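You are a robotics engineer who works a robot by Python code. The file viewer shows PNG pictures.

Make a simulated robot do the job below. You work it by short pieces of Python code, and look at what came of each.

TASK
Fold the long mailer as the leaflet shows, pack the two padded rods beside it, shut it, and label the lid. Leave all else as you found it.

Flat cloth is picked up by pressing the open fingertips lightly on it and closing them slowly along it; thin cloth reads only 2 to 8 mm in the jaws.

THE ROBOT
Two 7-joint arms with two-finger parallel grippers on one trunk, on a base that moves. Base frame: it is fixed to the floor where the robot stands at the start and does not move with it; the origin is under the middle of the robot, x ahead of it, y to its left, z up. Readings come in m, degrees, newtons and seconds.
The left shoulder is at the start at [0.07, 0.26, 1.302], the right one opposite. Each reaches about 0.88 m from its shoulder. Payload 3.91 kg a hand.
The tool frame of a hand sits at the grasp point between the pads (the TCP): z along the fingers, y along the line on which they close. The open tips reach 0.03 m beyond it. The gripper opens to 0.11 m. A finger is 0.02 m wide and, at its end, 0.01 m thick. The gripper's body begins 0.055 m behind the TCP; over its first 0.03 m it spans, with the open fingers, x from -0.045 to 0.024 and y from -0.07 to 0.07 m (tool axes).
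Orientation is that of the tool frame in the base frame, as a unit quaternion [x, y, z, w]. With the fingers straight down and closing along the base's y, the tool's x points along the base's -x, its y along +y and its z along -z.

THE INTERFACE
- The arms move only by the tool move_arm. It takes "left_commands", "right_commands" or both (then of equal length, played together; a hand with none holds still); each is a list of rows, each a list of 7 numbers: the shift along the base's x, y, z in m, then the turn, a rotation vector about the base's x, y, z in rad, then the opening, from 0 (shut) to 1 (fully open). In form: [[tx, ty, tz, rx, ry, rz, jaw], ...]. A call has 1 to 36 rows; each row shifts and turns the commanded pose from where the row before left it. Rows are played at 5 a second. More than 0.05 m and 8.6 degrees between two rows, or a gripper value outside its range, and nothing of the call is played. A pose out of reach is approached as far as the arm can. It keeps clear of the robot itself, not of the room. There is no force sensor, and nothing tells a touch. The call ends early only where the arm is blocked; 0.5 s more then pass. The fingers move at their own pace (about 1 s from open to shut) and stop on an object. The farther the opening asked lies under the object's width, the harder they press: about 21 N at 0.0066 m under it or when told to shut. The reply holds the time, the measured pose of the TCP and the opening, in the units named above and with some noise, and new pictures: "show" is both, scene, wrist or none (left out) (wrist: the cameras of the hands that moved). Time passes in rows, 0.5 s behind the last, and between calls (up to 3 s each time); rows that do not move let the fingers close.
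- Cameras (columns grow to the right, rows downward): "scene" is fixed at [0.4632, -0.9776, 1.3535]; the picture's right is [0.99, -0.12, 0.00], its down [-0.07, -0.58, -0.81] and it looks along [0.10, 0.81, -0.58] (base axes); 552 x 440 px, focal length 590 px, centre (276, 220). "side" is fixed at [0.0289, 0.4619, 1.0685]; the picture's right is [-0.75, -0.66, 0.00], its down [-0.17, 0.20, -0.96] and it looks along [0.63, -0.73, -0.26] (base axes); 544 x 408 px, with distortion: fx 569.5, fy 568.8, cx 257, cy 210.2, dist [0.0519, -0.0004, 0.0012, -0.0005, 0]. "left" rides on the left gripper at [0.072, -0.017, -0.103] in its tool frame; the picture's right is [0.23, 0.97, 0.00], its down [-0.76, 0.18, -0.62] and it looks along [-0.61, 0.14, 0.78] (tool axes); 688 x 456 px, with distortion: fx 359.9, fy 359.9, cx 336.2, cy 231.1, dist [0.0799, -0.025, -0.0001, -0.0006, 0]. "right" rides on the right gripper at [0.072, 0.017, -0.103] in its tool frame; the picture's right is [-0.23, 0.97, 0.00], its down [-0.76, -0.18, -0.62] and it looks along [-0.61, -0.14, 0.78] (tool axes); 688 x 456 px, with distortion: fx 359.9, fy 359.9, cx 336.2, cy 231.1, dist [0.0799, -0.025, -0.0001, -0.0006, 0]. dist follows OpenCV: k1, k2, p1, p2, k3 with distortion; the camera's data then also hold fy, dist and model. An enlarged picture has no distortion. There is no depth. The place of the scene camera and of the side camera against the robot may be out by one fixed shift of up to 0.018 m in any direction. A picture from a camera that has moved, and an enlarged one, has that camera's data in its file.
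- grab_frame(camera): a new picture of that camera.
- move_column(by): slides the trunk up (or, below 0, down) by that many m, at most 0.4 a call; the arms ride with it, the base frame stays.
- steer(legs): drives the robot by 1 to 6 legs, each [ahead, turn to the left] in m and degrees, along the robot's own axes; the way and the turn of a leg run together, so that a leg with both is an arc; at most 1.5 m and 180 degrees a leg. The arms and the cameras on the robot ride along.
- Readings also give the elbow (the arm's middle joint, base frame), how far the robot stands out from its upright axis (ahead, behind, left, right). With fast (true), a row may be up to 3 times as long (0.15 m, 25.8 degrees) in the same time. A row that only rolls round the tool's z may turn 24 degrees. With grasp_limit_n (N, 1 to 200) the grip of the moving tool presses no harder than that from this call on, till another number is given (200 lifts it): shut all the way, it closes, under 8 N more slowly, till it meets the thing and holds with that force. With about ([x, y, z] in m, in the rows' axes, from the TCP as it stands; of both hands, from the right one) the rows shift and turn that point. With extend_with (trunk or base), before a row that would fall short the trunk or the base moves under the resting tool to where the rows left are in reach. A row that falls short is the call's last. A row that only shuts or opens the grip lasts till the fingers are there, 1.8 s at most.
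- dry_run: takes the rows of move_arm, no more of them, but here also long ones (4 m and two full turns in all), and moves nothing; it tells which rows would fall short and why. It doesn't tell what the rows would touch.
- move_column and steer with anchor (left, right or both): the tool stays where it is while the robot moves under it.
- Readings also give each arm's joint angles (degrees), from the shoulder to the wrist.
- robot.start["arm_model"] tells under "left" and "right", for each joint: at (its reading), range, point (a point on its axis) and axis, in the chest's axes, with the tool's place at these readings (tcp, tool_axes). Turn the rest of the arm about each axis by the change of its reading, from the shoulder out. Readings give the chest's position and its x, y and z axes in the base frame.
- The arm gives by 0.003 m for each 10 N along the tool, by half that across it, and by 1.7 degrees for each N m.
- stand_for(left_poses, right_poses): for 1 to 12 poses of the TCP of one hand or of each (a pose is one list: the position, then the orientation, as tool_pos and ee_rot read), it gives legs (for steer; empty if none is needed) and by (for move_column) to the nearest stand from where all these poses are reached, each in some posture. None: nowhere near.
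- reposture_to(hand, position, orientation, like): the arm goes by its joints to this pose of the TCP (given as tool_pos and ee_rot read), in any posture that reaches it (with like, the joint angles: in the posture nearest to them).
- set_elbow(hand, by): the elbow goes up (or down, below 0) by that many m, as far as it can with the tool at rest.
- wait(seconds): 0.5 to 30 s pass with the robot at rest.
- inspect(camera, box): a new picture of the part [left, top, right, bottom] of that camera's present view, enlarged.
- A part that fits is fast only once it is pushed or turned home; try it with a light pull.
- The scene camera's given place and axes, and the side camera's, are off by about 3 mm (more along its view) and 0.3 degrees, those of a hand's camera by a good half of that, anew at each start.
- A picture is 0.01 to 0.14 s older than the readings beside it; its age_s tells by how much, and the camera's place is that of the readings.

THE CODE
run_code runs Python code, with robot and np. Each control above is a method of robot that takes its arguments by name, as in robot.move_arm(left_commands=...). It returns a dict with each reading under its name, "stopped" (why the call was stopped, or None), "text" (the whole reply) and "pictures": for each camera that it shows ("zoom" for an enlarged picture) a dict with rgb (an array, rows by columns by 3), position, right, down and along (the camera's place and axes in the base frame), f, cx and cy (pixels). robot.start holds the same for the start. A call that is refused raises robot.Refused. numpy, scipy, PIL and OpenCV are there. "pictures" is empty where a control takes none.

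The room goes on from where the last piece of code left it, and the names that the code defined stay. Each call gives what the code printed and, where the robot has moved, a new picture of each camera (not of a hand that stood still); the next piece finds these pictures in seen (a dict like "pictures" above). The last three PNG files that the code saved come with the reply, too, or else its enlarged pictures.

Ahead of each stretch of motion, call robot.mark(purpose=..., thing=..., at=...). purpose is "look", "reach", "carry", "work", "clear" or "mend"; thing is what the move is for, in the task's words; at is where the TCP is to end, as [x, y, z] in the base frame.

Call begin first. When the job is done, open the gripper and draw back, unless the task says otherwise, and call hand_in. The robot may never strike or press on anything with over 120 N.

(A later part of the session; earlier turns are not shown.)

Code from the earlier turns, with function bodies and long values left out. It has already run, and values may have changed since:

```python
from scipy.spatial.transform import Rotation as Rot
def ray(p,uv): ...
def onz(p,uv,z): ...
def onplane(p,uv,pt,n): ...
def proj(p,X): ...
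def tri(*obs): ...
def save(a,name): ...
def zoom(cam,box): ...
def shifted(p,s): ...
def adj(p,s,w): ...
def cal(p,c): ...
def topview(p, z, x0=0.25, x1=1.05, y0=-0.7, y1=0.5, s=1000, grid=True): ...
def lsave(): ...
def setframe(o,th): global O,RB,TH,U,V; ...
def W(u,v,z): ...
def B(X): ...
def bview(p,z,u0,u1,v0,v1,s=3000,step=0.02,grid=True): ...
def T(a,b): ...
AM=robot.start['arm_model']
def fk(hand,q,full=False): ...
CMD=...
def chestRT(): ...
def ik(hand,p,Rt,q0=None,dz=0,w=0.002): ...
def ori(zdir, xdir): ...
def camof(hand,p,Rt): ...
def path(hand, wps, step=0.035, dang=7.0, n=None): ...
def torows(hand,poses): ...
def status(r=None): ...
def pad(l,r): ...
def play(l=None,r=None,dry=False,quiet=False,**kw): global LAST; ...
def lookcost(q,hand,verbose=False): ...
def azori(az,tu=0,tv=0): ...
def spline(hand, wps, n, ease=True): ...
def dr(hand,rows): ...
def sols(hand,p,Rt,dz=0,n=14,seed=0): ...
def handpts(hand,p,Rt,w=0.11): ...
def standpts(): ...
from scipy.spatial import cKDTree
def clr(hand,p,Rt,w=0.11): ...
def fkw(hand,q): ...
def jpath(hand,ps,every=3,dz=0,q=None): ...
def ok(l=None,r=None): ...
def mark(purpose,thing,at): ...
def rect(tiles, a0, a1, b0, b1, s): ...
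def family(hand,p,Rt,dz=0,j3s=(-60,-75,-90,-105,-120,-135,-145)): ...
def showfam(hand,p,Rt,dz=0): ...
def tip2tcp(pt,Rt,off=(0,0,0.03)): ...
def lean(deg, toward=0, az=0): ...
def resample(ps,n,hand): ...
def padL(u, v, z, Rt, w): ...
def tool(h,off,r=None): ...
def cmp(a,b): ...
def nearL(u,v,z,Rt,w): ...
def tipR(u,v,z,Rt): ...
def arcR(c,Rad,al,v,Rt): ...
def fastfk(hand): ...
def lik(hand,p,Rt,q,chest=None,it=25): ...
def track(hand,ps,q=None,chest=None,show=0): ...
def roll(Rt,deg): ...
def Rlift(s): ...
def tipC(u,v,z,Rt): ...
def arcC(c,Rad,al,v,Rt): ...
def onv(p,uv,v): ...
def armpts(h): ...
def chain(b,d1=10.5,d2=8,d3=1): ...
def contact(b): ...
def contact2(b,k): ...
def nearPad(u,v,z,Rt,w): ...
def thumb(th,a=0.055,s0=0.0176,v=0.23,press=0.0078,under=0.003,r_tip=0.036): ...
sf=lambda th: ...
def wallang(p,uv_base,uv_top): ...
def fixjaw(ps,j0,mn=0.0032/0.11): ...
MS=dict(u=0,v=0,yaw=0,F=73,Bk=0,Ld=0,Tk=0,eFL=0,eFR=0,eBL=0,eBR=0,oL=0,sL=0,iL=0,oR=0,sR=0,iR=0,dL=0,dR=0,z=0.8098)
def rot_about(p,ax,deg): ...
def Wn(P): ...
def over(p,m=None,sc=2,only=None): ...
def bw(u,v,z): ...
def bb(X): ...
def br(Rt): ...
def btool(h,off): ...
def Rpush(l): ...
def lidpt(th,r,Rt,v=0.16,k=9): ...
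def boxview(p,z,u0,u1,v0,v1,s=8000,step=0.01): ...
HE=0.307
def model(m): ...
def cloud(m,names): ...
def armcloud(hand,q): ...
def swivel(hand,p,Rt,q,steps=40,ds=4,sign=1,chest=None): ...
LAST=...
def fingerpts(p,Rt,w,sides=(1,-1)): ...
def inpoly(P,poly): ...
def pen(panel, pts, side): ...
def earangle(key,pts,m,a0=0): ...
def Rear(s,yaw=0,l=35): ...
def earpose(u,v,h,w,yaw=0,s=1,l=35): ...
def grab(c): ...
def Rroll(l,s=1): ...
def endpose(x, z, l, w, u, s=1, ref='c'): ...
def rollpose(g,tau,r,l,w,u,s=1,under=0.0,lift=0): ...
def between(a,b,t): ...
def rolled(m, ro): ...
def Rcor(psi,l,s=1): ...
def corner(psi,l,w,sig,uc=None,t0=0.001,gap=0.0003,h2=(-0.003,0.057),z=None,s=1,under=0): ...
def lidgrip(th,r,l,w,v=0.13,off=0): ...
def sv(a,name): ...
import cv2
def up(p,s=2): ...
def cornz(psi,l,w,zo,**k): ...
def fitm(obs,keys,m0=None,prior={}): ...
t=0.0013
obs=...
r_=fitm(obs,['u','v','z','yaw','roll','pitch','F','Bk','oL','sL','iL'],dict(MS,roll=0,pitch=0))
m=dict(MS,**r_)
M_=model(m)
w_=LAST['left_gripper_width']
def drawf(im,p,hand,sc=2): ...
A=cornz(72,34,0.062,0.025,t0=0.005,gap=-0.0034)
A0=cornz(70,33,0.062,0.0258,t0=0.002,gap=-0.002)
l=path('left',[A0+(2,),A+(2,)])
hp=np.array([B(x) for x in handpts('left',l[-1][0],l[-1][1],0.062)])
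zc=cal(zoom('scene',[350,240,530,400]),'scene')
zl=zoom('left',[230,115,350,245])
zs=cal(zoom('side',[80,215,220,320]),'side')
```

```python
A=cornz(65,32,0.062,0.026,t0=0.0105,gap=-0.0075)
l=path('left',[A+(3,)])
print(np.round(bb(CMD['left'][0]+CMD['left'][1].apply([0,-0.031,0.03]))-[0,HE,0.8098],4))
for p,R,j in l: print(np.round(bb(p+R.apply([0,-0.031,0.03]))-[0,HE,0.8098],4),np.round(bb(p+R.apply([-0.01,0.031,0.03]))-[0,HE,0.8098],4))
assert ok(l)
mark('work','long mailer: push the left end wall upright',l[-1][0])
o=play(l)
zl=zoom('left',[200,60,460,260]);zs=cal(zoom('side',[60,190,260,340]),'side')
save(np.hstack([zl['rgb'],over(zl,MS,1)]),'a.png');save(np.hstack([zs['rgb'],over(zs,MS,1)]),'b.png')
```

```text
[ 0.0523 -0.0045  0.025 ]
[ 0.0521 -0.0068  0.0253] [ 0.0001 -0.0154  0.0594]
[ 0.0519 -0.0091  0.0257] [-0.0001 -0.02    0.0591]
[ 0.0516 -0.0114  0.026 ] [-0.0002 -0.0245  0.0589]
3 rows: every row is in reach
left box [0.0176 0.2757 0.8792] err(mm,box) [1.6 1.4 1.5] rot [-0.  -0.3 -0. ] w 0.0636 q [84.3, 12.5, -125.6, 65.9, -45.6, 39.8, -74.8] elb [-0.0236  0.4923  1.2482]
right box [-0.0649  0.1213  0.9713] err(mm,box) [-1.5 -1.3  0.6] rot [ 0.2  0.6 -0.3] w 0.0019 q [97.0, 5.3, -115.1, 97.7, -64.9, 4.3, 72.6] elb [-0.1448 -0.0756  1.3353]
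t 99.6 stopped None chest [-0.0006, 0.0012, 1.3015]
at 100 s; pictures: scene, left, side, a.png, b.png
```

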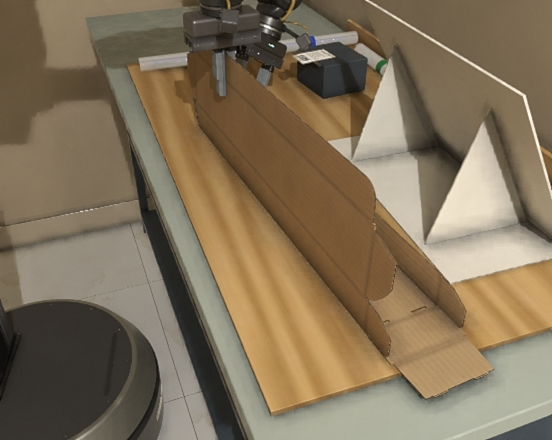

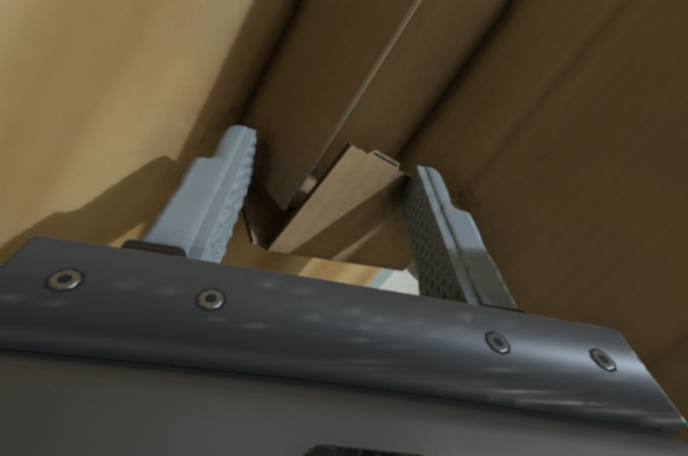

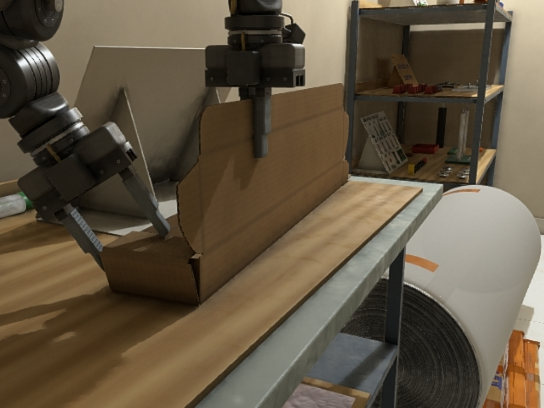

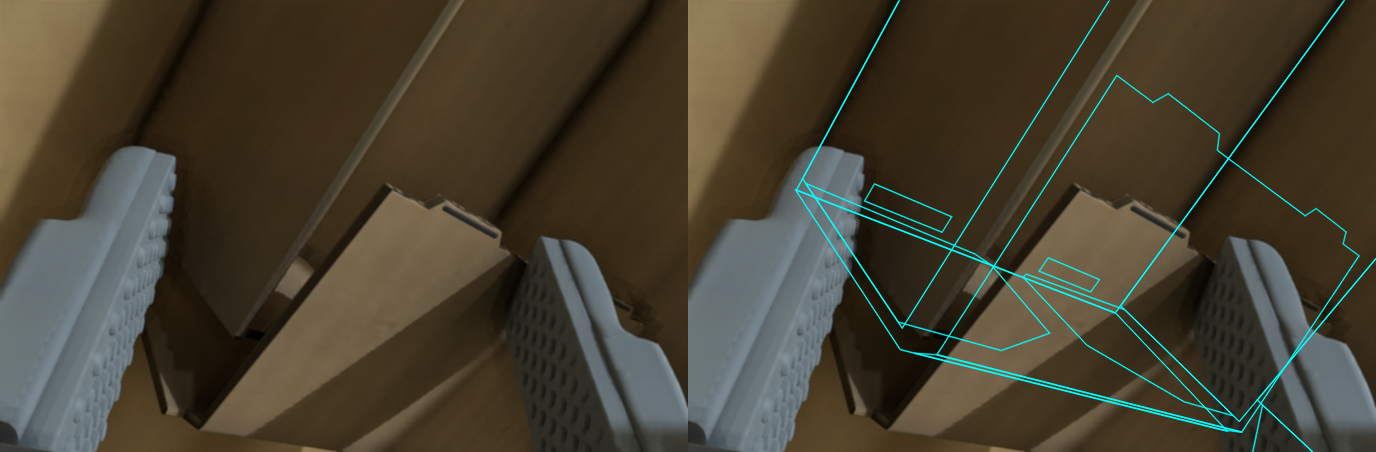

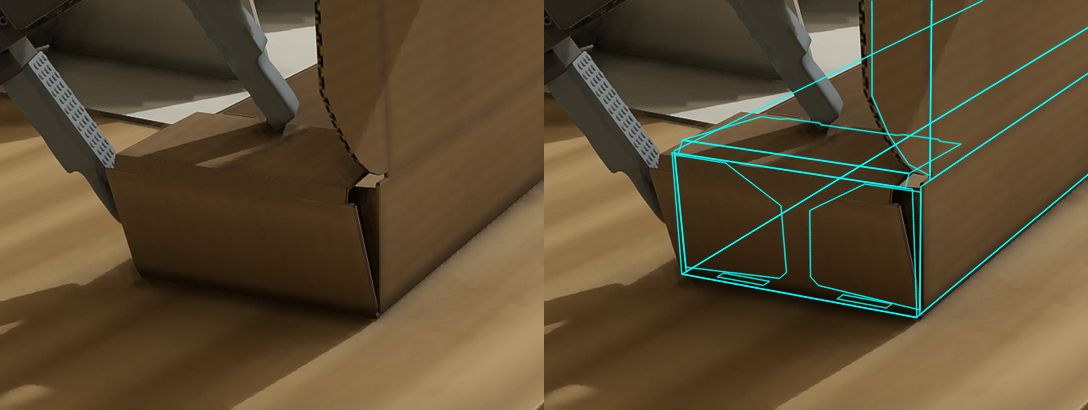

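```python
zc=cal(zoom('scene',[350,240,530,400]),'scene');zl=zoom('left',[220,125,360,260]);zs=cal(zoom('side',[80,215,220,320]),'side')
save(zc['rgb'],'a.png');save(cv2.resize(zl['rgb'],None,fx=2,fy=2,interpolation=cv2.INTER_CUBIC),'b.png');save(cv2.resize(zs['rgb'],None,fx=2,fy=2,interpolation=cv2.INTER_CUBIC),'c.png')
```

```text
at 100 s; pictures: a.png, b.png, c.png
```

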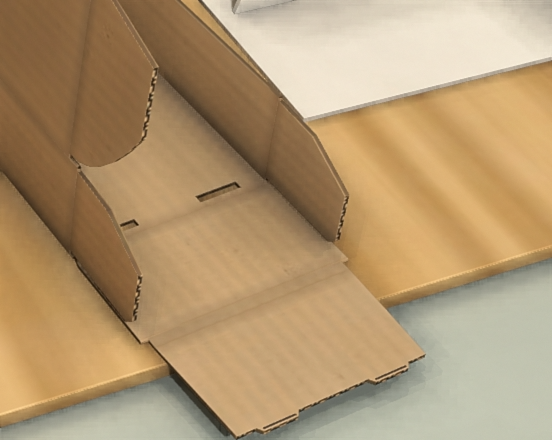

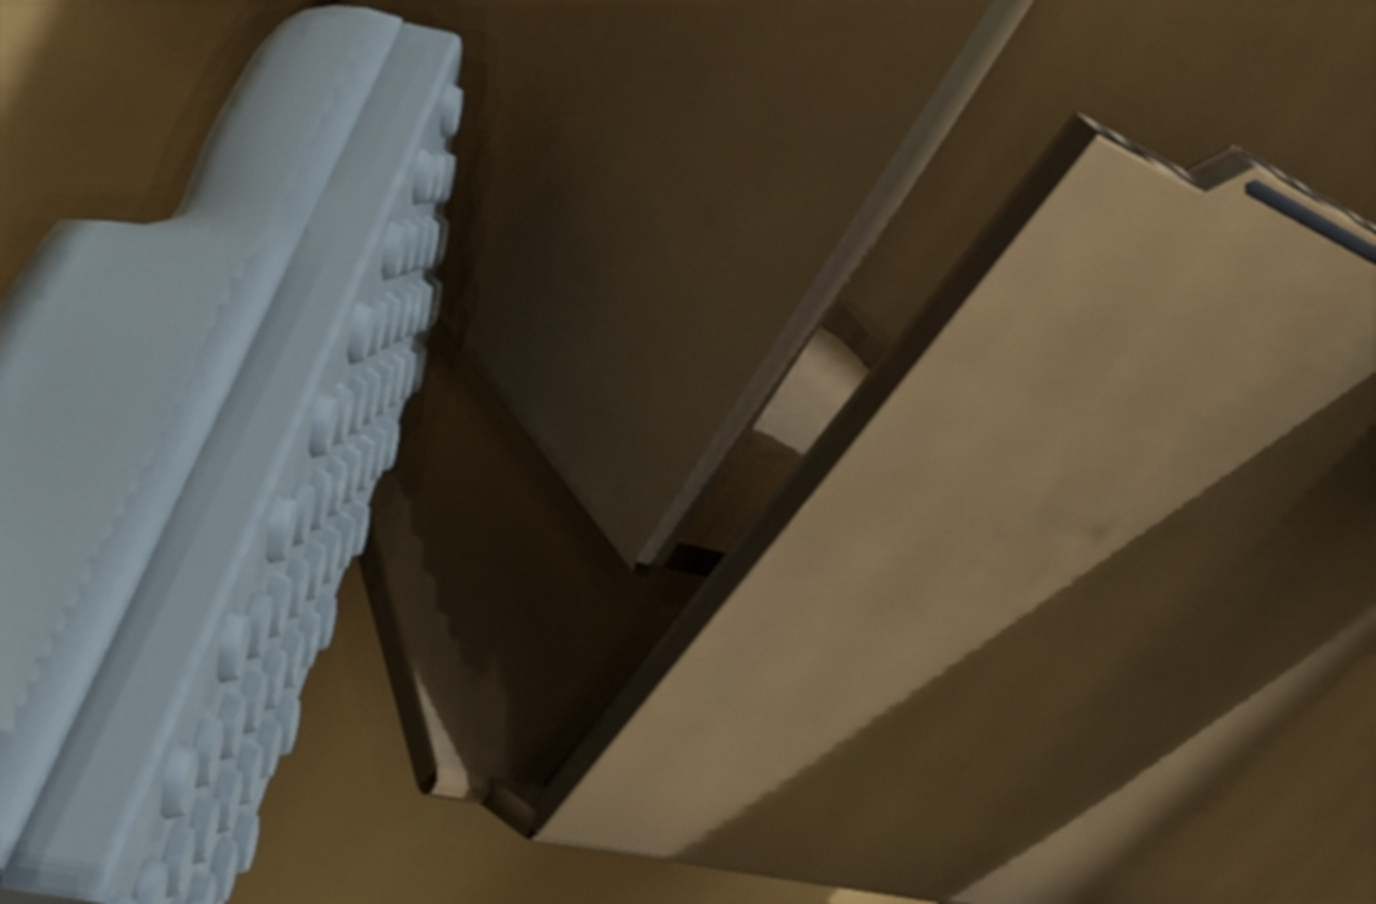

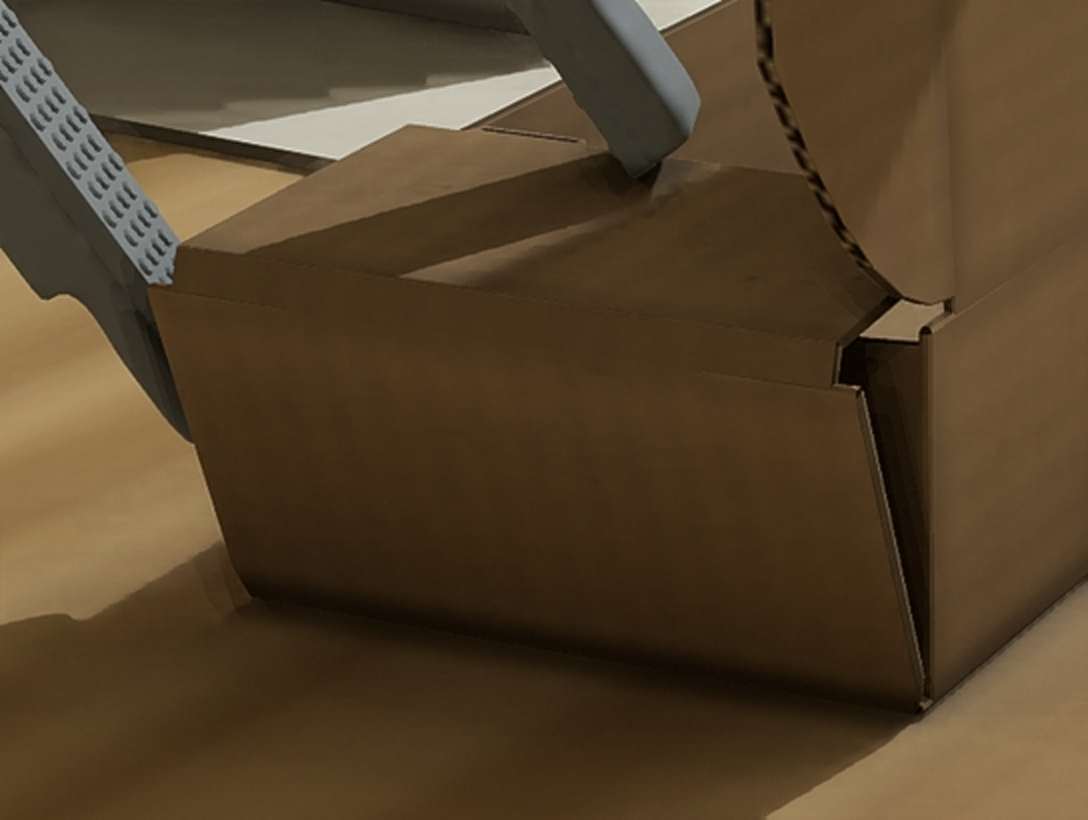

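```python
t=0.0013
obs=[(zc,(197,195),'slotR1',0,t),(zc,(236,182),'slotR1',1,t),(zc,(241,188),'slotR1',2,t),(zc,(201,202),'slotR1',3,t),(zc,(425,355),'iR',2,t),(zc,(235,434),'iR',11,t),(zc,(281,98),'F',1),
(zl,(322,283),'F',2),(zl,(216,393),'oL',2),(zl,(545,62),'iL',2),(zl,(266,415),'iL',1),
(zs,(460,353),'oL',0),(zs,(126,296),'oL',1),(zs,(76,143),'oL',2),(zs,(430,194),'oL',3),(zs,(464,166),'Bk',3),(zs,(205,63),'iL',2),(zs,(420,173),'iL',0)]
r_=fitm(obs,['u','v','z','yaw','roll','pitch','F','Bk','oL','sL','iL'],dict(MS,roll=0,pitch=0))
m=dict(MS,**r_);M_=model(m)
print('corner',np.round(bb(Wn(M_['bot'][2])[0])-[0,HE,0.8098],4),'back',np.round(bb(Wn(M_['bot'][3])[0])-[0,HE,0.8098],4))
print('iL',np.round([bb(x)-[0,HE,0.8098] for x in Wn(M_['iL'][[0,1,2,11]])],4))
w_=LAST['left_gripper_width']
print('pads now',np.round(btool('left',[0,-w_/2,0.03])-[0,HE,0.8098],4),np.round(btool('left',[-0.01,-w_/2,0.03])-[0,HE,0.8098],4),np.round(btool('left',[0.01,-w_/2,0.03])-[0,HE,0.8098],4),np.round(btool('left',[-0.01,w_/2,0.03])-[0,HE,0.8098],4))
save(drawf(over(zl,m),zl,'left'),'a.png');save(drawf(over(zs,m),zs,'left'),'b.png')
```

```text
{'u': 0.0027, 'v': -0.0194, 'z': 0.8107, 'yaw': 5.9927, 'roll': 0.601, 'pitch': -0.0877, 'F': 92.9907, 'Bk': 88.0477, 'oL': 73.3116, 'sL': 35.4478, 'iL': 67.7863} res [0.6 0.5 0.2 0.2 0.2 0.9 0.2 0.2 0.7 0.6 0.4 0.1 0.6 0.6 0.9 0.1 0.5 0.5]
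corner [ 0.052   0.0005 -0.0001] back [-0.0556  0.0003  0.001 ]
iL [[-0.0522  0.0136  0.0566]
 [ 0.0498  0.0139  0.0556]
 [ 0.0464 -0.0366  0.0587]
 [-0.0486 -0.0368  0.0597]]
pads now [ 0.0542 -0.0099  0.0272] [ 0.05   -0.0008  0.0271] [ 0.0584 -0.019   0.0272] [ 0.0009 -0.0236  0.0606]
at 100 s; pictures: a.png, b.png
```

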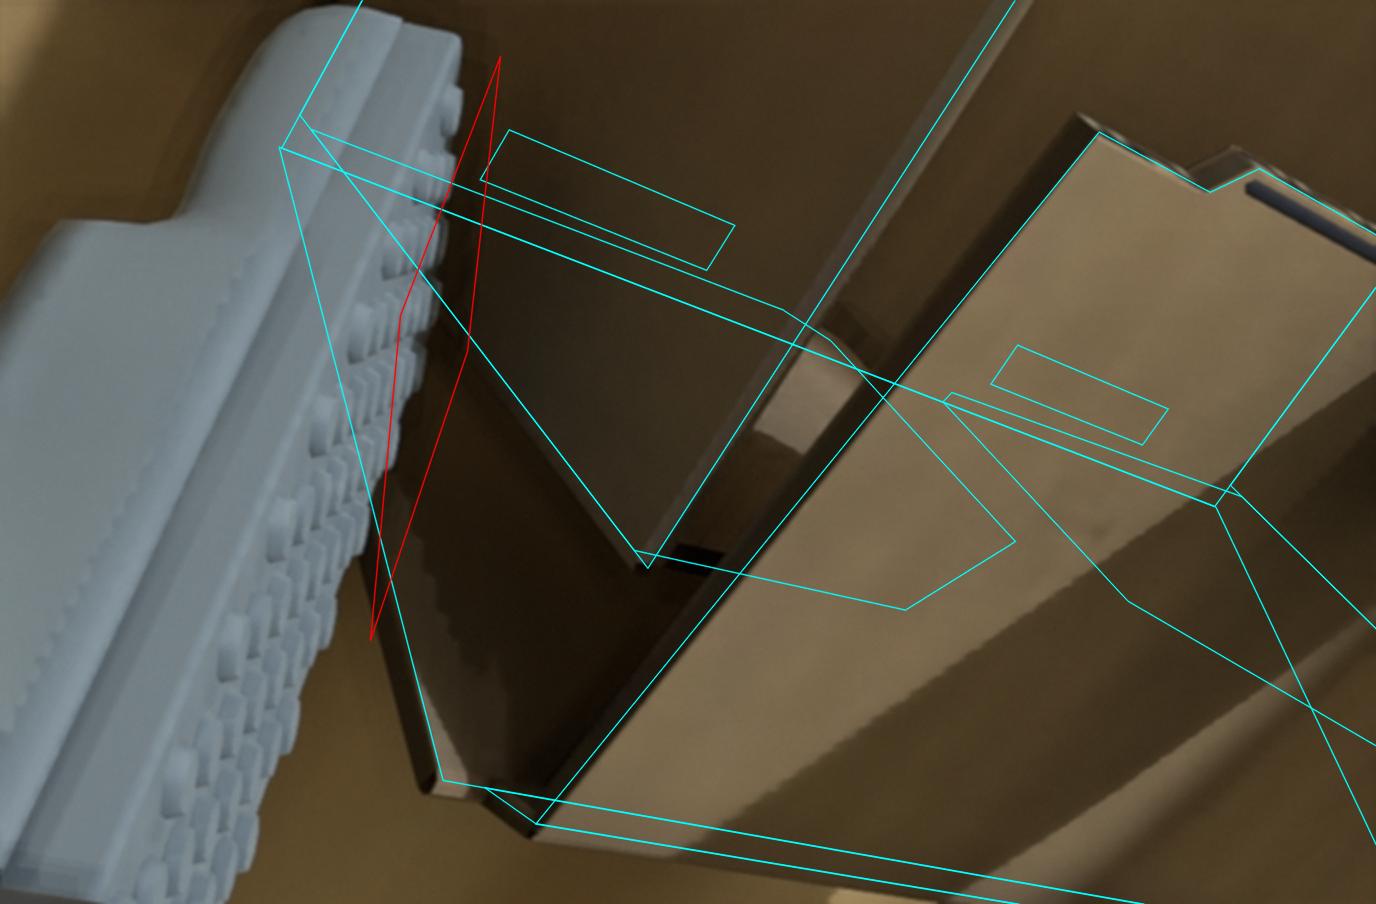

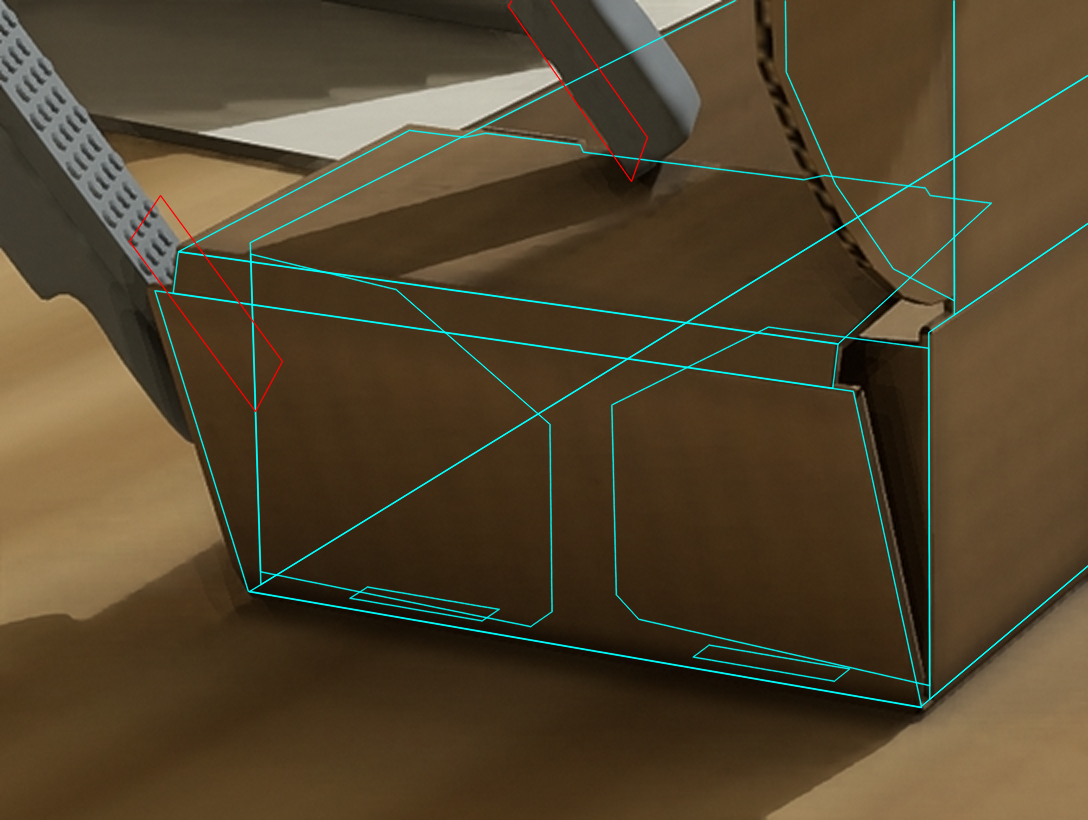

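```python
def pushpose(Ev,Ez,psi,l,w,uo=0.0533,tilt=0):
    ax=bw(1,0,0)-bw(0,0,0);Rt=Rot.from_rotvec(ax*np.radians(tilt))*Rcor(psi,l)
    d=lambda off:bb(bw(0,0,0)+Rt.apply(off))
    e=d([-0.01,w/2,0.03]);o_=d([-0.01,-w/2,0.03])
    return (bw(uo-o_[0],HE+Ev-e[1],0.8098+Ez-e[2]),Rt,w/0.11)
wp=[pushpose(-0.0255,0.0535,70,26.4,0.062,0.0512),pushpose(-0.0265,0.048,75,20.8,0.062,0.0526),pushpose(-0.0275,0.0422,80,15.2,0.062,0.053),pushpose(-0.028,0.0363,85,9.6,0.062),pushpose(-0.026,0.0305,90,4,0.062),pushpose(-0.021,0.025,90,3,0.062,tilt=3)]
l=path('left',[w+(1,) for w in wp])
for p,R,j in l: print(np.round(bb(p+R.apply([-0.01,-0.031,0.03]))-[0,HE,0.8098],4),np.round(bb(p+R.apply([-0.01,0.031,0.03]))-[0,HE,0.8098],4),np.round(bb(bw(0,0,0)+R.apply([0,0,1])),2))
cl=cloud(dict(MS,Bk=90),['Ld','Tk','dL','Bk']);rp=cKDTree(handpts('right',*CMD['right'][:2],0))
print([round(cl.query(handpts('left',p,R,0.062))[0].min(),3) for p,R,j in l],[round(rp.query(handpts('left',p,R,0.062))[0].min(),3) for p,R,j in l])
l2=l+[pushpose(-0.002,0.016,90,3,0.062,tilt=5)]
print(ok(l2));print(track('left',l2,show=2)[:3])
```

```text
[ 0.0512 -0.0065  0.0259] [-0.001  -0.0255  0.0535] [-0.42 -0.15 -0.9 ]
[ 0.0526 -0.0115  0.026 ] [-0.0034 -0.0265  0.048 ] [-0.34 -0.09 -0.93]
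[ 0.053  -0.0171  0.0259] [-0.0059 -0.0275  0.0422] [-0.26 -0.05 -0.97]
[ 0.0533 -0.0227  0.026 ] [-0.0076 -0.028   0.0363] [-0.17 -0.01 -0.99]
[ 0.0533 -0.026   0.0262] [-0.0085 -0.026   0.0305] [-0.07 -0.   -1.  ]
[ 0.0533 -0.0208  0.0218] [-0.0086 -0.021   0.025 ] [-0.05  0.05 -1.  ]
[np.float64(0.043), np.float64(0.035), np.float64(0.027), np.float64(0.019), np.float64(0.012), np.float64(0.011)] [np.float64(0.071), np.float64(0.06), np.float64(0.056), np.float64(0.045), np.float64(0.035), np.float64(0.028)]
7 rows: every row is in reach
True
1 [  86.    9. -128.   67.  -46.   36.  -76.] 0.0 elb [-0.02  0.48  1.26] stand 0.112
3 [  89.    5. -131.   74.  -47.   24.  -78.] 0.0 elb [-0.03  0.45  1.27] stand 0.119
5 [  91.    2. -133.   82.  -47.   10.  -79.] 0.0 elb [-0.03  0.43  1.29] stand 0.147
7 [  90.    1. -136.   81.  -49.   10.  -79.] 0.0 elb [-0.03  0.42  1.28] stand 0.15
(np.float64(2.9860396088799495e-06), np.float64(11.39520230357158), np.float64(7.226863032966156))
at 100 s; pictures: scene, side
```

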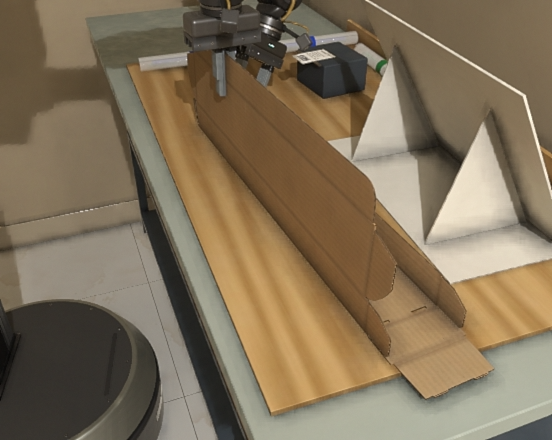

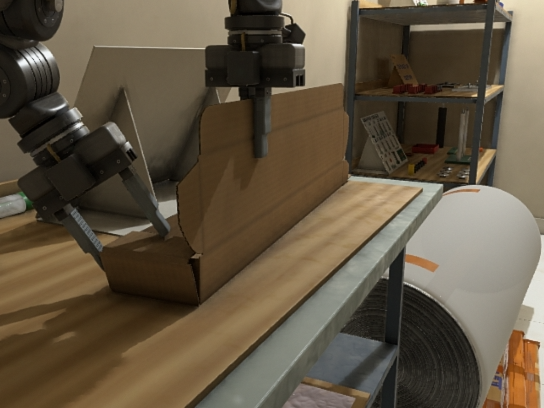

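```python
mark('work','long mailer: press the left inner wall down over the ears',l[-1][0])
o=play(l[:3]);rest=l[3:]
zl=zoom('left',[200,90,460,290]);zs=cal(zoom('side',[60,190,260,340]),'side')
save(np.hstack([zl['rgb'],over(zl,MS,1)]),'a.png');save(np.hstack([zs['rgb'],over(zs,MS,1)]),'b.png')
```

```text
left box [0.0088 0.258  0.8788] err(mm,box) [ 0.3 -0.5  6. ] rot [ 0.   0.2 -0.1] w 0.062 q [87.9, 6.2, -127.3, 73.0, -50.5, 23.6, -80.4] elb [-0.0292  0.4517  1.2716]
right box [-0.0657  0.1213  0.9714] err(mm,box) [-2.3 -1.3  0.7] rot [ 0.2  0.3 -0.3] w 0.0019 q [96.8, 5.2, -115.2, 97.7, -64.7, 3.9, 72.6] elb [-0.1448 -0.0756  1.3353]
t 100.7 stopped None chest [-0.0021, 0.0, 1.3028]
at 101 s; pictures: scene, left, side, a.png, b.png
```

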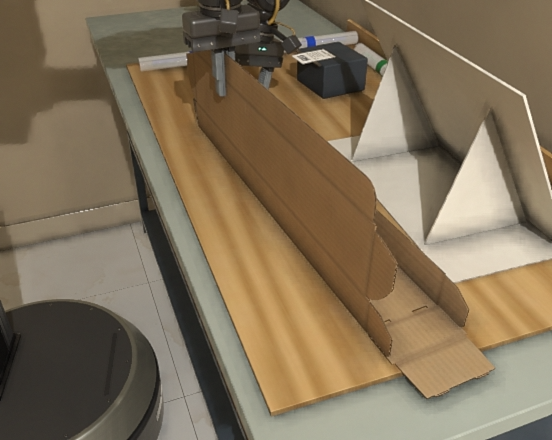

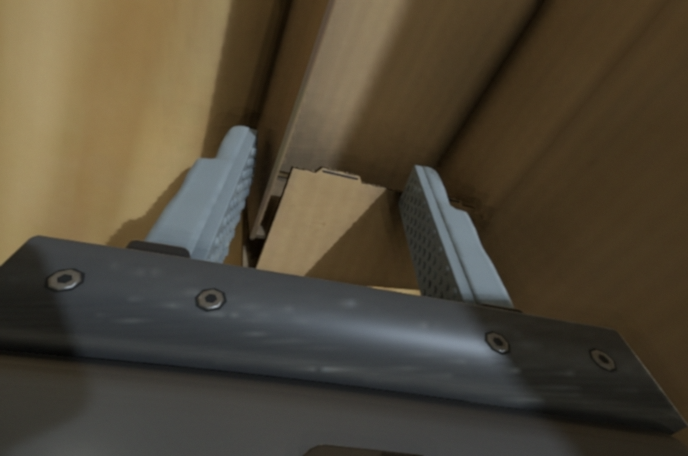

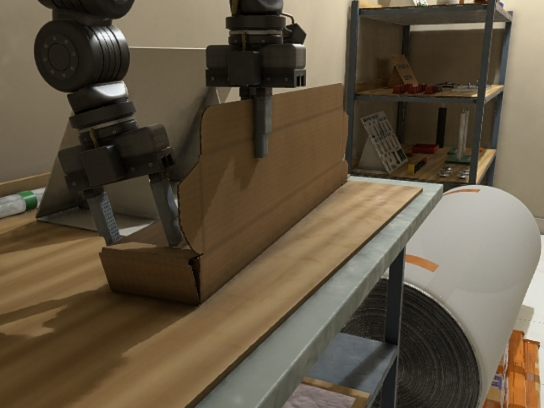

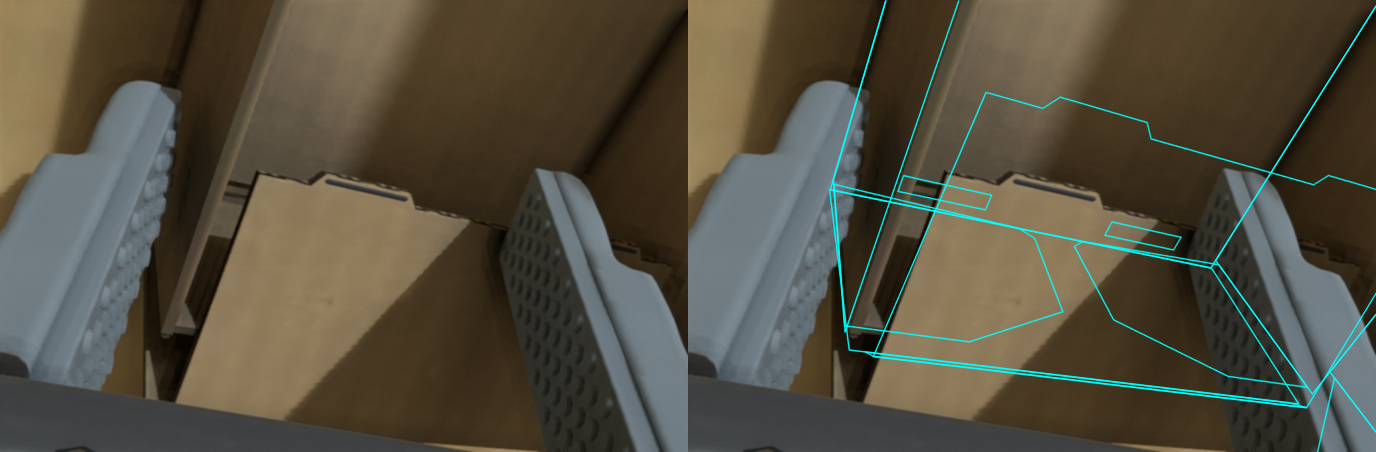

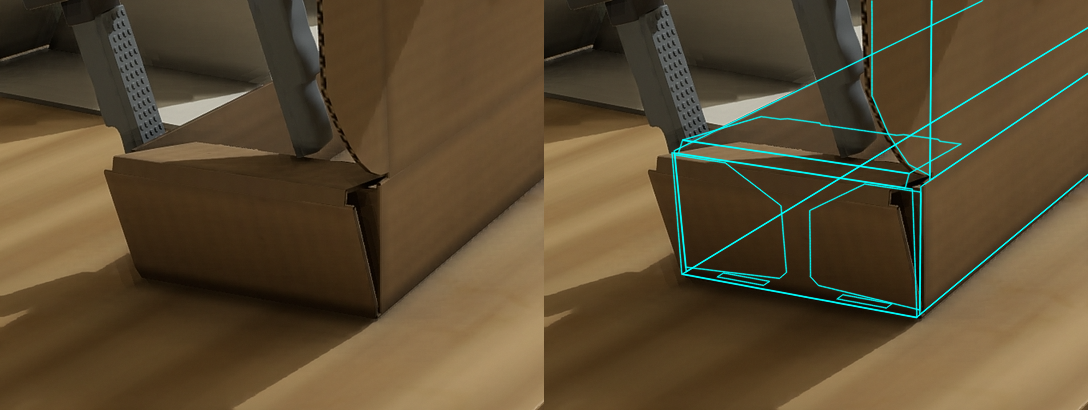

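```python
wp=[pushpose(-0.035,0.0425,84,13,0.062,0.0532),pushpose(-0.042,0.041,88,11,0.062,0.0533)]
l=path('left',[wp[0]+(2,),wp[1]+(2,)])
rp=cKDTree(handpts('right',*CMD['right'][:2],0));print([round(rp.query(handpts('left',p,R,0.062))[0].min(),3) for p,R,j in l])
assert ok(l)
mark('work','long mailer: draw the left end wall upright by its inner wall',l[-1][0])
o=play(l)
zl=zoom('left',[200,90,460,290]);zs=cal(zoom('side',[60,190,260,340]),'side')
save(np.hstack([zl['rgb'],over(zl,MS,1)]),'a.png');save(np.hstack([zs['rgb'],over(zs,MS,1)]),'b.png')
```

```text
[np.float64(0.049), np.float64(0.041), np.float64(0.035), np.float64(0.03)]
4 rows: every row is in reach
left box [0.0066 0.2375 0.875 ] err(mm,box) [ 0.1 -0.6  0.7] rot [ 0.1 -0.3 -0.4] w 0.0631 q [87.5, 2.4, -126.0, 72.4, -54.0, 18.6, -86.1] elb [-0.0299  0.4287  1.2661]
right box [-0.0653  0.1216  0.9714] err(mm,box) [-1.9 -1.   0.7] rot [ 0.   0.5 -0.2] w 0.0019 q [97.0, 5.3, -115.1, 97.8, -64.8, 4.1, 72.7] elb [-0.1448 -0.0756  1.3353]
t 101.9 stopped None chest [-0.0, -0.0005, 1.3023]
at 102 s; pictures: scene, left, side, a.png, b.png
```

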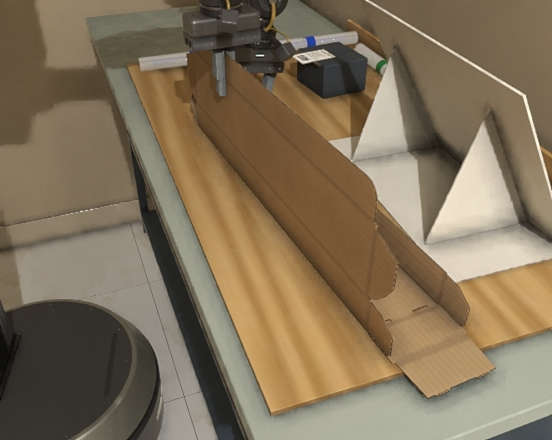

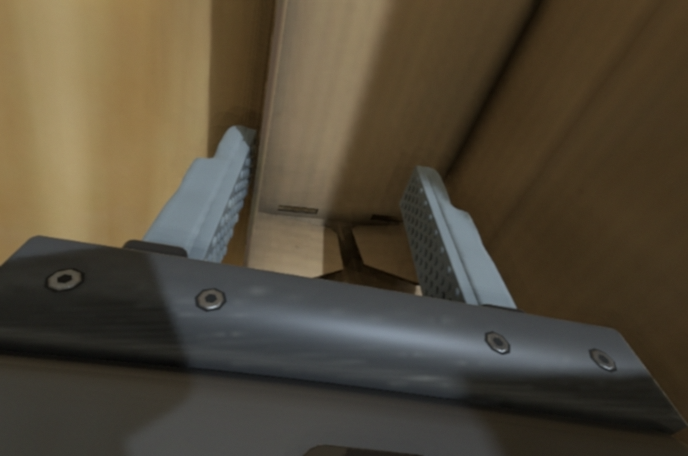

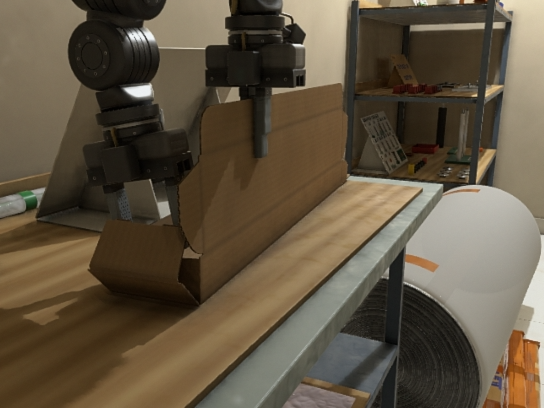

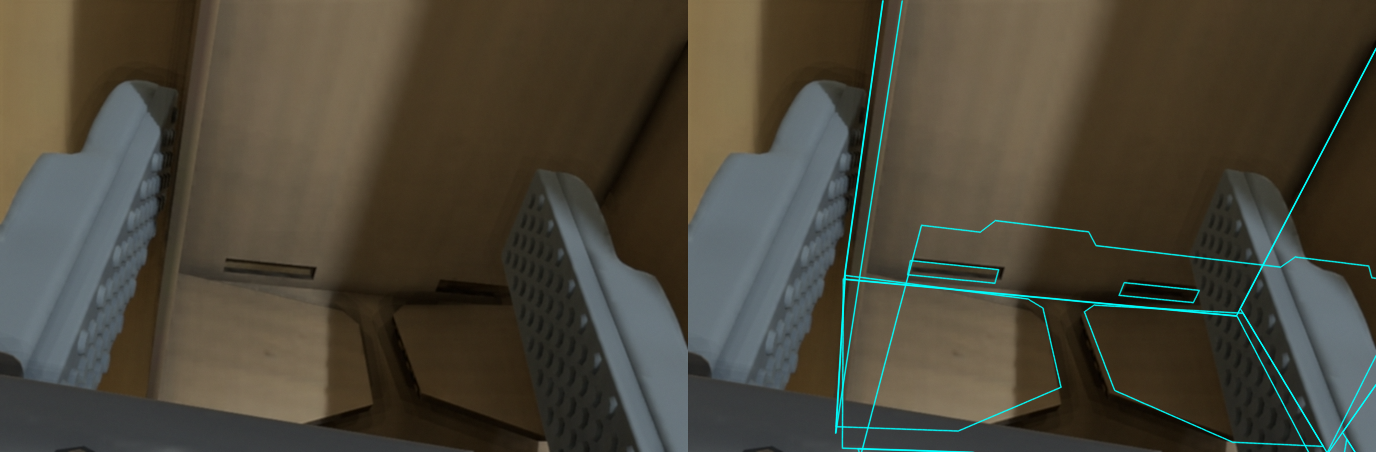

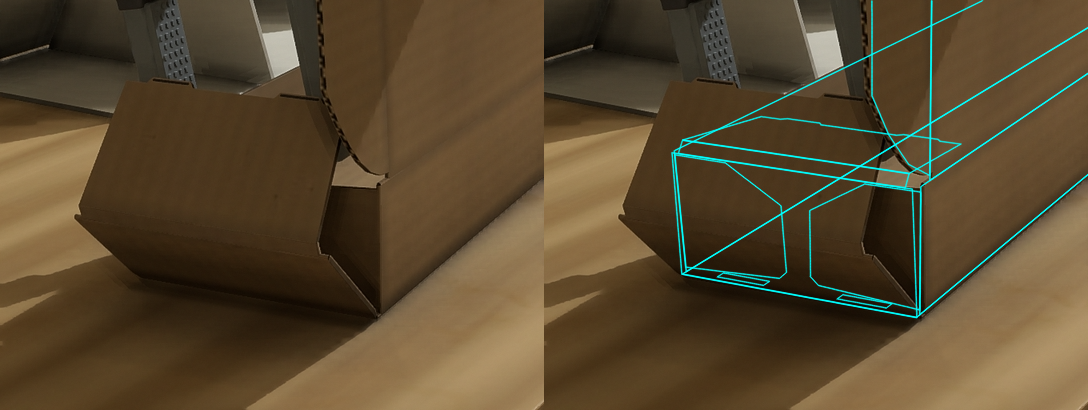

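```python
def Rcup(az,lam,s=1): return br(lean(lam,s*(az-180),s*(az-180)))
def cup(az,lam,w,uA,vB,zc,s=1):
    # A's upper pad-tip corner at u=uA, B's at v=vB (outboard of the end hinge), both at height zc
    Rt=Rcup(az,lam,s);d=lambda off:bb(bw(0,0,0)+Rt.apply(off))
    c=[d([0.009,k*w/2,0.03]) for k in(1,-1)];a_,b_=sorted(c,key=lambda x:x[0])
    return (bw(uA-a_[0],s*(HE+vB)-b_[1],0.8098+zc-a_[2]),Rt,w/0.11)
def cupAB(P,s=1):
    p,Rt,j=P;c=[bb(p+Rt.apply([0.009,k*j*0.055,0.03]))-[0,s*HE,0.8098] for k in(1,-1)];return np.round(sorted(c,key=lambda x:x[0]),4).ravel()
def dense(hand,p,Rt,w):
    s=1 if hand=='left' else -1;L=[]
    for z in np.linspace(-0.055,-0.105,6):
        for y in np.linspace(-0.07,0.07,15):
            for x in np.linspace(-0.026,0.026,5): L.append([x,y,z])
        for y in np.linspace(-0.025,0.025,5): L.append([-0.045,y,z])
    for a in np.linspace(0,2*np.pi,16,endpoint=False):
        for z in np.linspace(-0.11,-0.24,9): L.append([0.048*np.cos(a),0.048*np.sin(a),z])
    for d in np.random.RandomState(0).randn(60,3): L.append(np.array([0.08,-0.019*s,-0.112])+d/np.linalg.norm(d)*0.026)
    return p+Rt.apply(np.array(L))
MS.update(u=0.0027,v=-0.0194,yaw=6.0,F=90,Bk=88,oL=43,sL=30,iL=55,eFL=75,eBL=75)
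cl90=cloud(dict(MS,Bk=90),['Ld','Tk','dL']);cl75=cloud(dict(MS,Bk=76,u=MS['u']+0.008),['Ld','Tk','dL'])
Rfin=pushpose(-0.005,0.016,90,5,0.066,tilt=4);rt=cKDTree(dense('right',Rfin[0],Rfin[1],0.066))
for az in(115,125,135):
  for lam in(55,62,70):
    a=np.radians(az-90);w0=min(0.105,0.055/np.sin(a));w1=0.039/np.cos(a)
    P0=cup(az,lam,w0,-0.057,0.04,0.033);P1=cup(az,lam,w1,-0.0551,0.0013,0.033)
    q,e=ik('left',P1[0],P1[1]);D0=dense('left',*P0[:2],w0);D1=dense('left',*P1[:2],w1);f0=fingerpts(*P0[:2],w0);f1=fingerpts(*P1[:2],w1)
    print(az,lam,'w',round(w0,3),round(w1,3),'lid',[round(c.query(np.r_[D,f])[0].min(),3) for c in(cl90,cl75) for D,f in((D0,f0),(D1,f1))],'tab',round(D1[:,2].min()-0.8085,3),'R',round(rt.query(D1)[0].min(),3),np.round(q),round(e,3))
print(np.array(AM['left']['range']).T)
```

```text
115 55 w 0.105 0.043 lid [np.float64(0.019), np.float64(0.012), np.float64(0.017), np.float64(0.009)] tab 0.039 R 0.045 [  52.   42. -117.  115.   25.  -34. -126.] 0.0
115 62 w 0.105 0.043 lid [np.float64(0.019), np.float64(0.014), np.float64(0.017), np.float64(0.012)] tab 0.027 R 0.056 [  46.   43. -114.  112.   33.  -26. -133.] 0.0
115 70 w 0.105 0.043 lid [np.float64(0.02), np.float64(0.016), np.float64(0.018), np.float64(0.014)] tab 0.013 R 0.066 [  40.   42. -111.  107.   39.  -16. -137.] 0.0
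125 55 w 0.096 0.048 lid [np.float64(0.015), np.float64(0.012), np.float64(0.011), np.float64(0.004)] tab 0.039 R 0.041 [  47.   39. -115.  116.   37.  -45. -132.] 0.0
125 62 w 0.096 0.048 lid [np.float64(0.016), np.float64(0.015), np.float64(0.013), np.float64(0.01)] tab 0.027 R 0.052 [  39.   39. -111.  113.   44.  -35. -140.] 0.0
125 70 w 0.096 0.048 lid [np.float64(0.017), np.float64(0.016), np.float64(0.014), np.float64(0.012)] tab 0.013 R 0.063 [  33.   38. -107.  108.   49.  -24. -144.] 0.0
135 55 w 0.078 0.055 lid [np.float64(0.016), np.float64(0.011), np.float64(0.012), np.float64(0.001)] tab 0.039 R 0.037 [  40.   33. -112.  116.   54.  -53. -144.] 0.0
135 62 w 0.078 0.055 lid [np.float64(0.017), np.float64(0.016), np.float64(0.013), np.float64(0.01)] tab 0.027 R 0.049 [  31.   33. -105.  113.   57.  -42. -151.] 0.0
135 70 w 0.078 0.055 lid [np.float64(0.018), np.float64(0.017), np.float64(0.015), np.float64(0.013)] tab 0.013 R 0.06 [  64.    1. -145.  105.  -82. -113.   34.] 0.012
[[ -66.  -23. -147.    2.  -84. -115. -172.]
 [ 170.  147.  147.  144.   84.  115.  172.]]
at 102 s; pictures: none, as the robot has not moved
```

```python
p0,R0,j0=CMD['left']
wp=[(p0+(bw(0.012,0.002,0.022)-bw(0,0,0)),R0,0.066/0.11),cup(95,8,0.075,-0.006,-0.035,0.098),cup(105,28,0.09,-0.02,0.05,0.11),cup(116,50,0.1,-0.052,0.105,0.07),cup(122,62,0.1,-0.063,0.088,0.034),cup(122,62,0.1,-0.060,0.048,0.031)]
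l=fixjaw(spline('left',wp,13),j0);l[-1]=wp[-1] if abs(l[-1][2]-wp[-1][2])<1e-6 else (wp[-1][0],wp[-1][1],l[-1][2])
clb=cloud(dict(MS,F=78,Bk=88),['Ld','Tk','dL','Bk','F','oL','sL','iL','eFL','eBL']);rp=cKDTree(np.r_[dense('right',*CMD['right'][:2],0)])
for P in l: print(cupAB(P),round(P[2]*0.11,3),'box f/b',round(clb.query(fingerpts(P[0],P[1],P[2]*0.11))[0].min(),3),round(clb.query(dense('left',P[0],P[1],0))[0].min(),3),'R',round(rp.query(dense('left',P[0],P[1],0))[0].min(),3))
print(ok(l));print(track('left',l,show=2)[:3])
```

```text
[ 0.0051 -0.058   0.0693  0.0713 -0.0554  0.0582] 0.067 box f/b 0.009 0.041 R 0.041
[-0.0002 -0.0504  0.09    0.0709 -0.0459  0.0846] 0.071 box f/b 0.033 0.029 R 0.033
[-0.007  -0.0397  0.0987  0.0684 -0.0324  0.0988] 0.076 box f/b 0.032 0.019 R 0.037
[-0.0111 -0.0206  0.1028  0.0682 -0.0088  0.1034] 0.08 box f/b 0.018 0.018 R 0.071
[-0.014   0.0042  0.1064  0.0691  0.0211  0.107 ] 0.085 box f/b 0.02 0.033 R 0.111
[-0.0188  0.0245  0.1095  0.0676  0.0468  0.1097] 0.089 box f/b 0.02 0.055 R 0.144
[-0.0253  0.038   0.1076  0.0598  0.0648  0.1082] 0.089 box f/b 0.018 0.06 R 0.17
[-0.0369  0.0502  0.097   0.0521  0.0835  0.0978] 0.095 box f/b 0.018 0.062 R 0.196
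[-0.0452  0.0597  0.0822  0.0419  0.0976  0.0828] 0.095 box f/b 0.027 0.069 R 0.218
[-0.0526  0.0608  0.0673  0.0368  0.1054  0.0674] 0.1 box f/b 0.031 0.077 R 0.231
[-0.0587  0.0503  0.0448  0.0284  0.0996  0.0451] 0.1 box f/b 0.013 0.077 R 0.238
[-0.0637  0.0314  0.0333  0.0211  0.0844  0.0333] 0.1 box f/b 0.01 0.069 R 0.234
[-0.06   -0.005   0.031   0.0248  0.048   0.031 ] 0.1 box f/b 0.006 0.038 R 0.204
13 rows: every row is in reach
True
1 [  91.    5. -125.   76.  -55.   18.  -85.] 0.0 elb [-0.03  0.44  1.29] stand 0.107
3 [  95.   15. -121.   99.  -52.   -2.  -74.] 0.0 elb [-0.02  0.51  1.32] stand 0.136
5 [  93.   32. -120.  113.  -42.  -15.  -76.] 0.0 elb [-0.03  0.62  1.3 ] stand 0.195
7 [  86.   46. -120.  122.  -27.  -26.  -86.] 0.0001 elb [-0.07  0.71  1.27] stand 0.262
9 [  70.   57. -119.  124.   -0.  -31. -109.] 0.0 elb [-0.12  0.77  1.21] stand 0.33
11 [  50.   54. -118.  118.   30.  -27. -129.] 0.0 elb [-0.16  0.77  1.14] stand 0.365
13 [  44.   45. -115.  112.   39.  -28. -133.] 0.0 elb [-0.16  0.72  1.09] stand 0.32
(np.float64(8.034487911176417e-05), np.float64(19.699503206415727), np.float64(15.508313970090242))
at 102 s; pictures: scene, side
```

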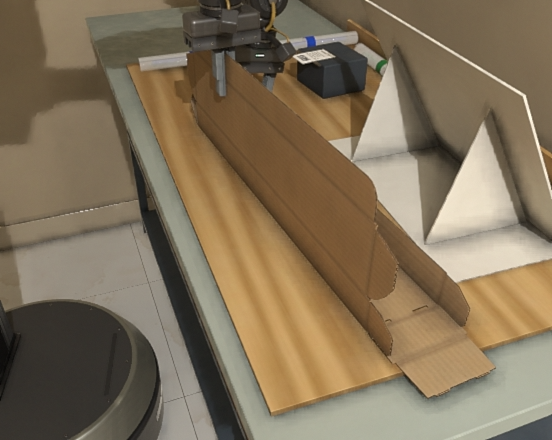

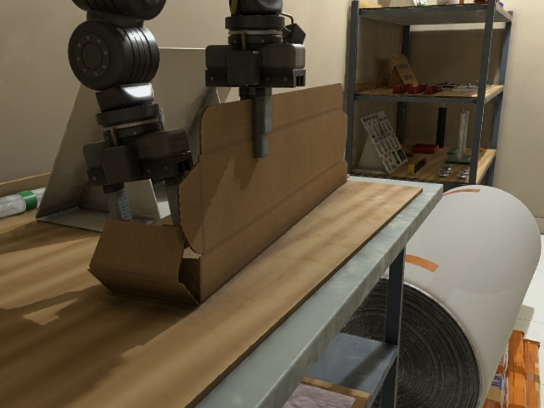

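```python
first=(p0+(bw(0.009,0,0.006)-bw(0,0,0)),R0,j0)
mid=((l[-2][0]*0.4+l[-1][0]*0.6),l[-1][1],l[-1][2])
l2=[first]+l[:-1]+[mid,l[-1]]
mark('mend','long mailer: cup the back wall and left end wall after the flap sprang open',l2[-1][0])
o=play(l2)
MS.update(F=75)
save(over(grab('left'),MS),'a.png');save(over(grab('scene'),MS),'b.png')
```

```text
left box [-0.0681  0.33    0.8474] err(mm,box) [-0.   0.3  0.5] rot [ 0.1 -0.3 -0.5] w 0.0994 q [44.0, 44.9, -114.7, 112.4, 39.2, -28.3, -133.8] elb [-0.1567  0.7198  1.0867]
right box [-0.0648  0.1226  0.9707] err(mm,box) [-1.4  0.  -0. ] rot [ 0.3  0.2 -0.1] w 0.0019 q [96.9, 5.2, -115.1, 97.9, -64.7, 3.8, 72.7] elb [-0.1448 -0.0756  1.3353]
t 105.3 stopped None chest [-0.0002, 0.0, 1.3027]
at 105 s; pictures: scene, left, side, a.png, b.png
```

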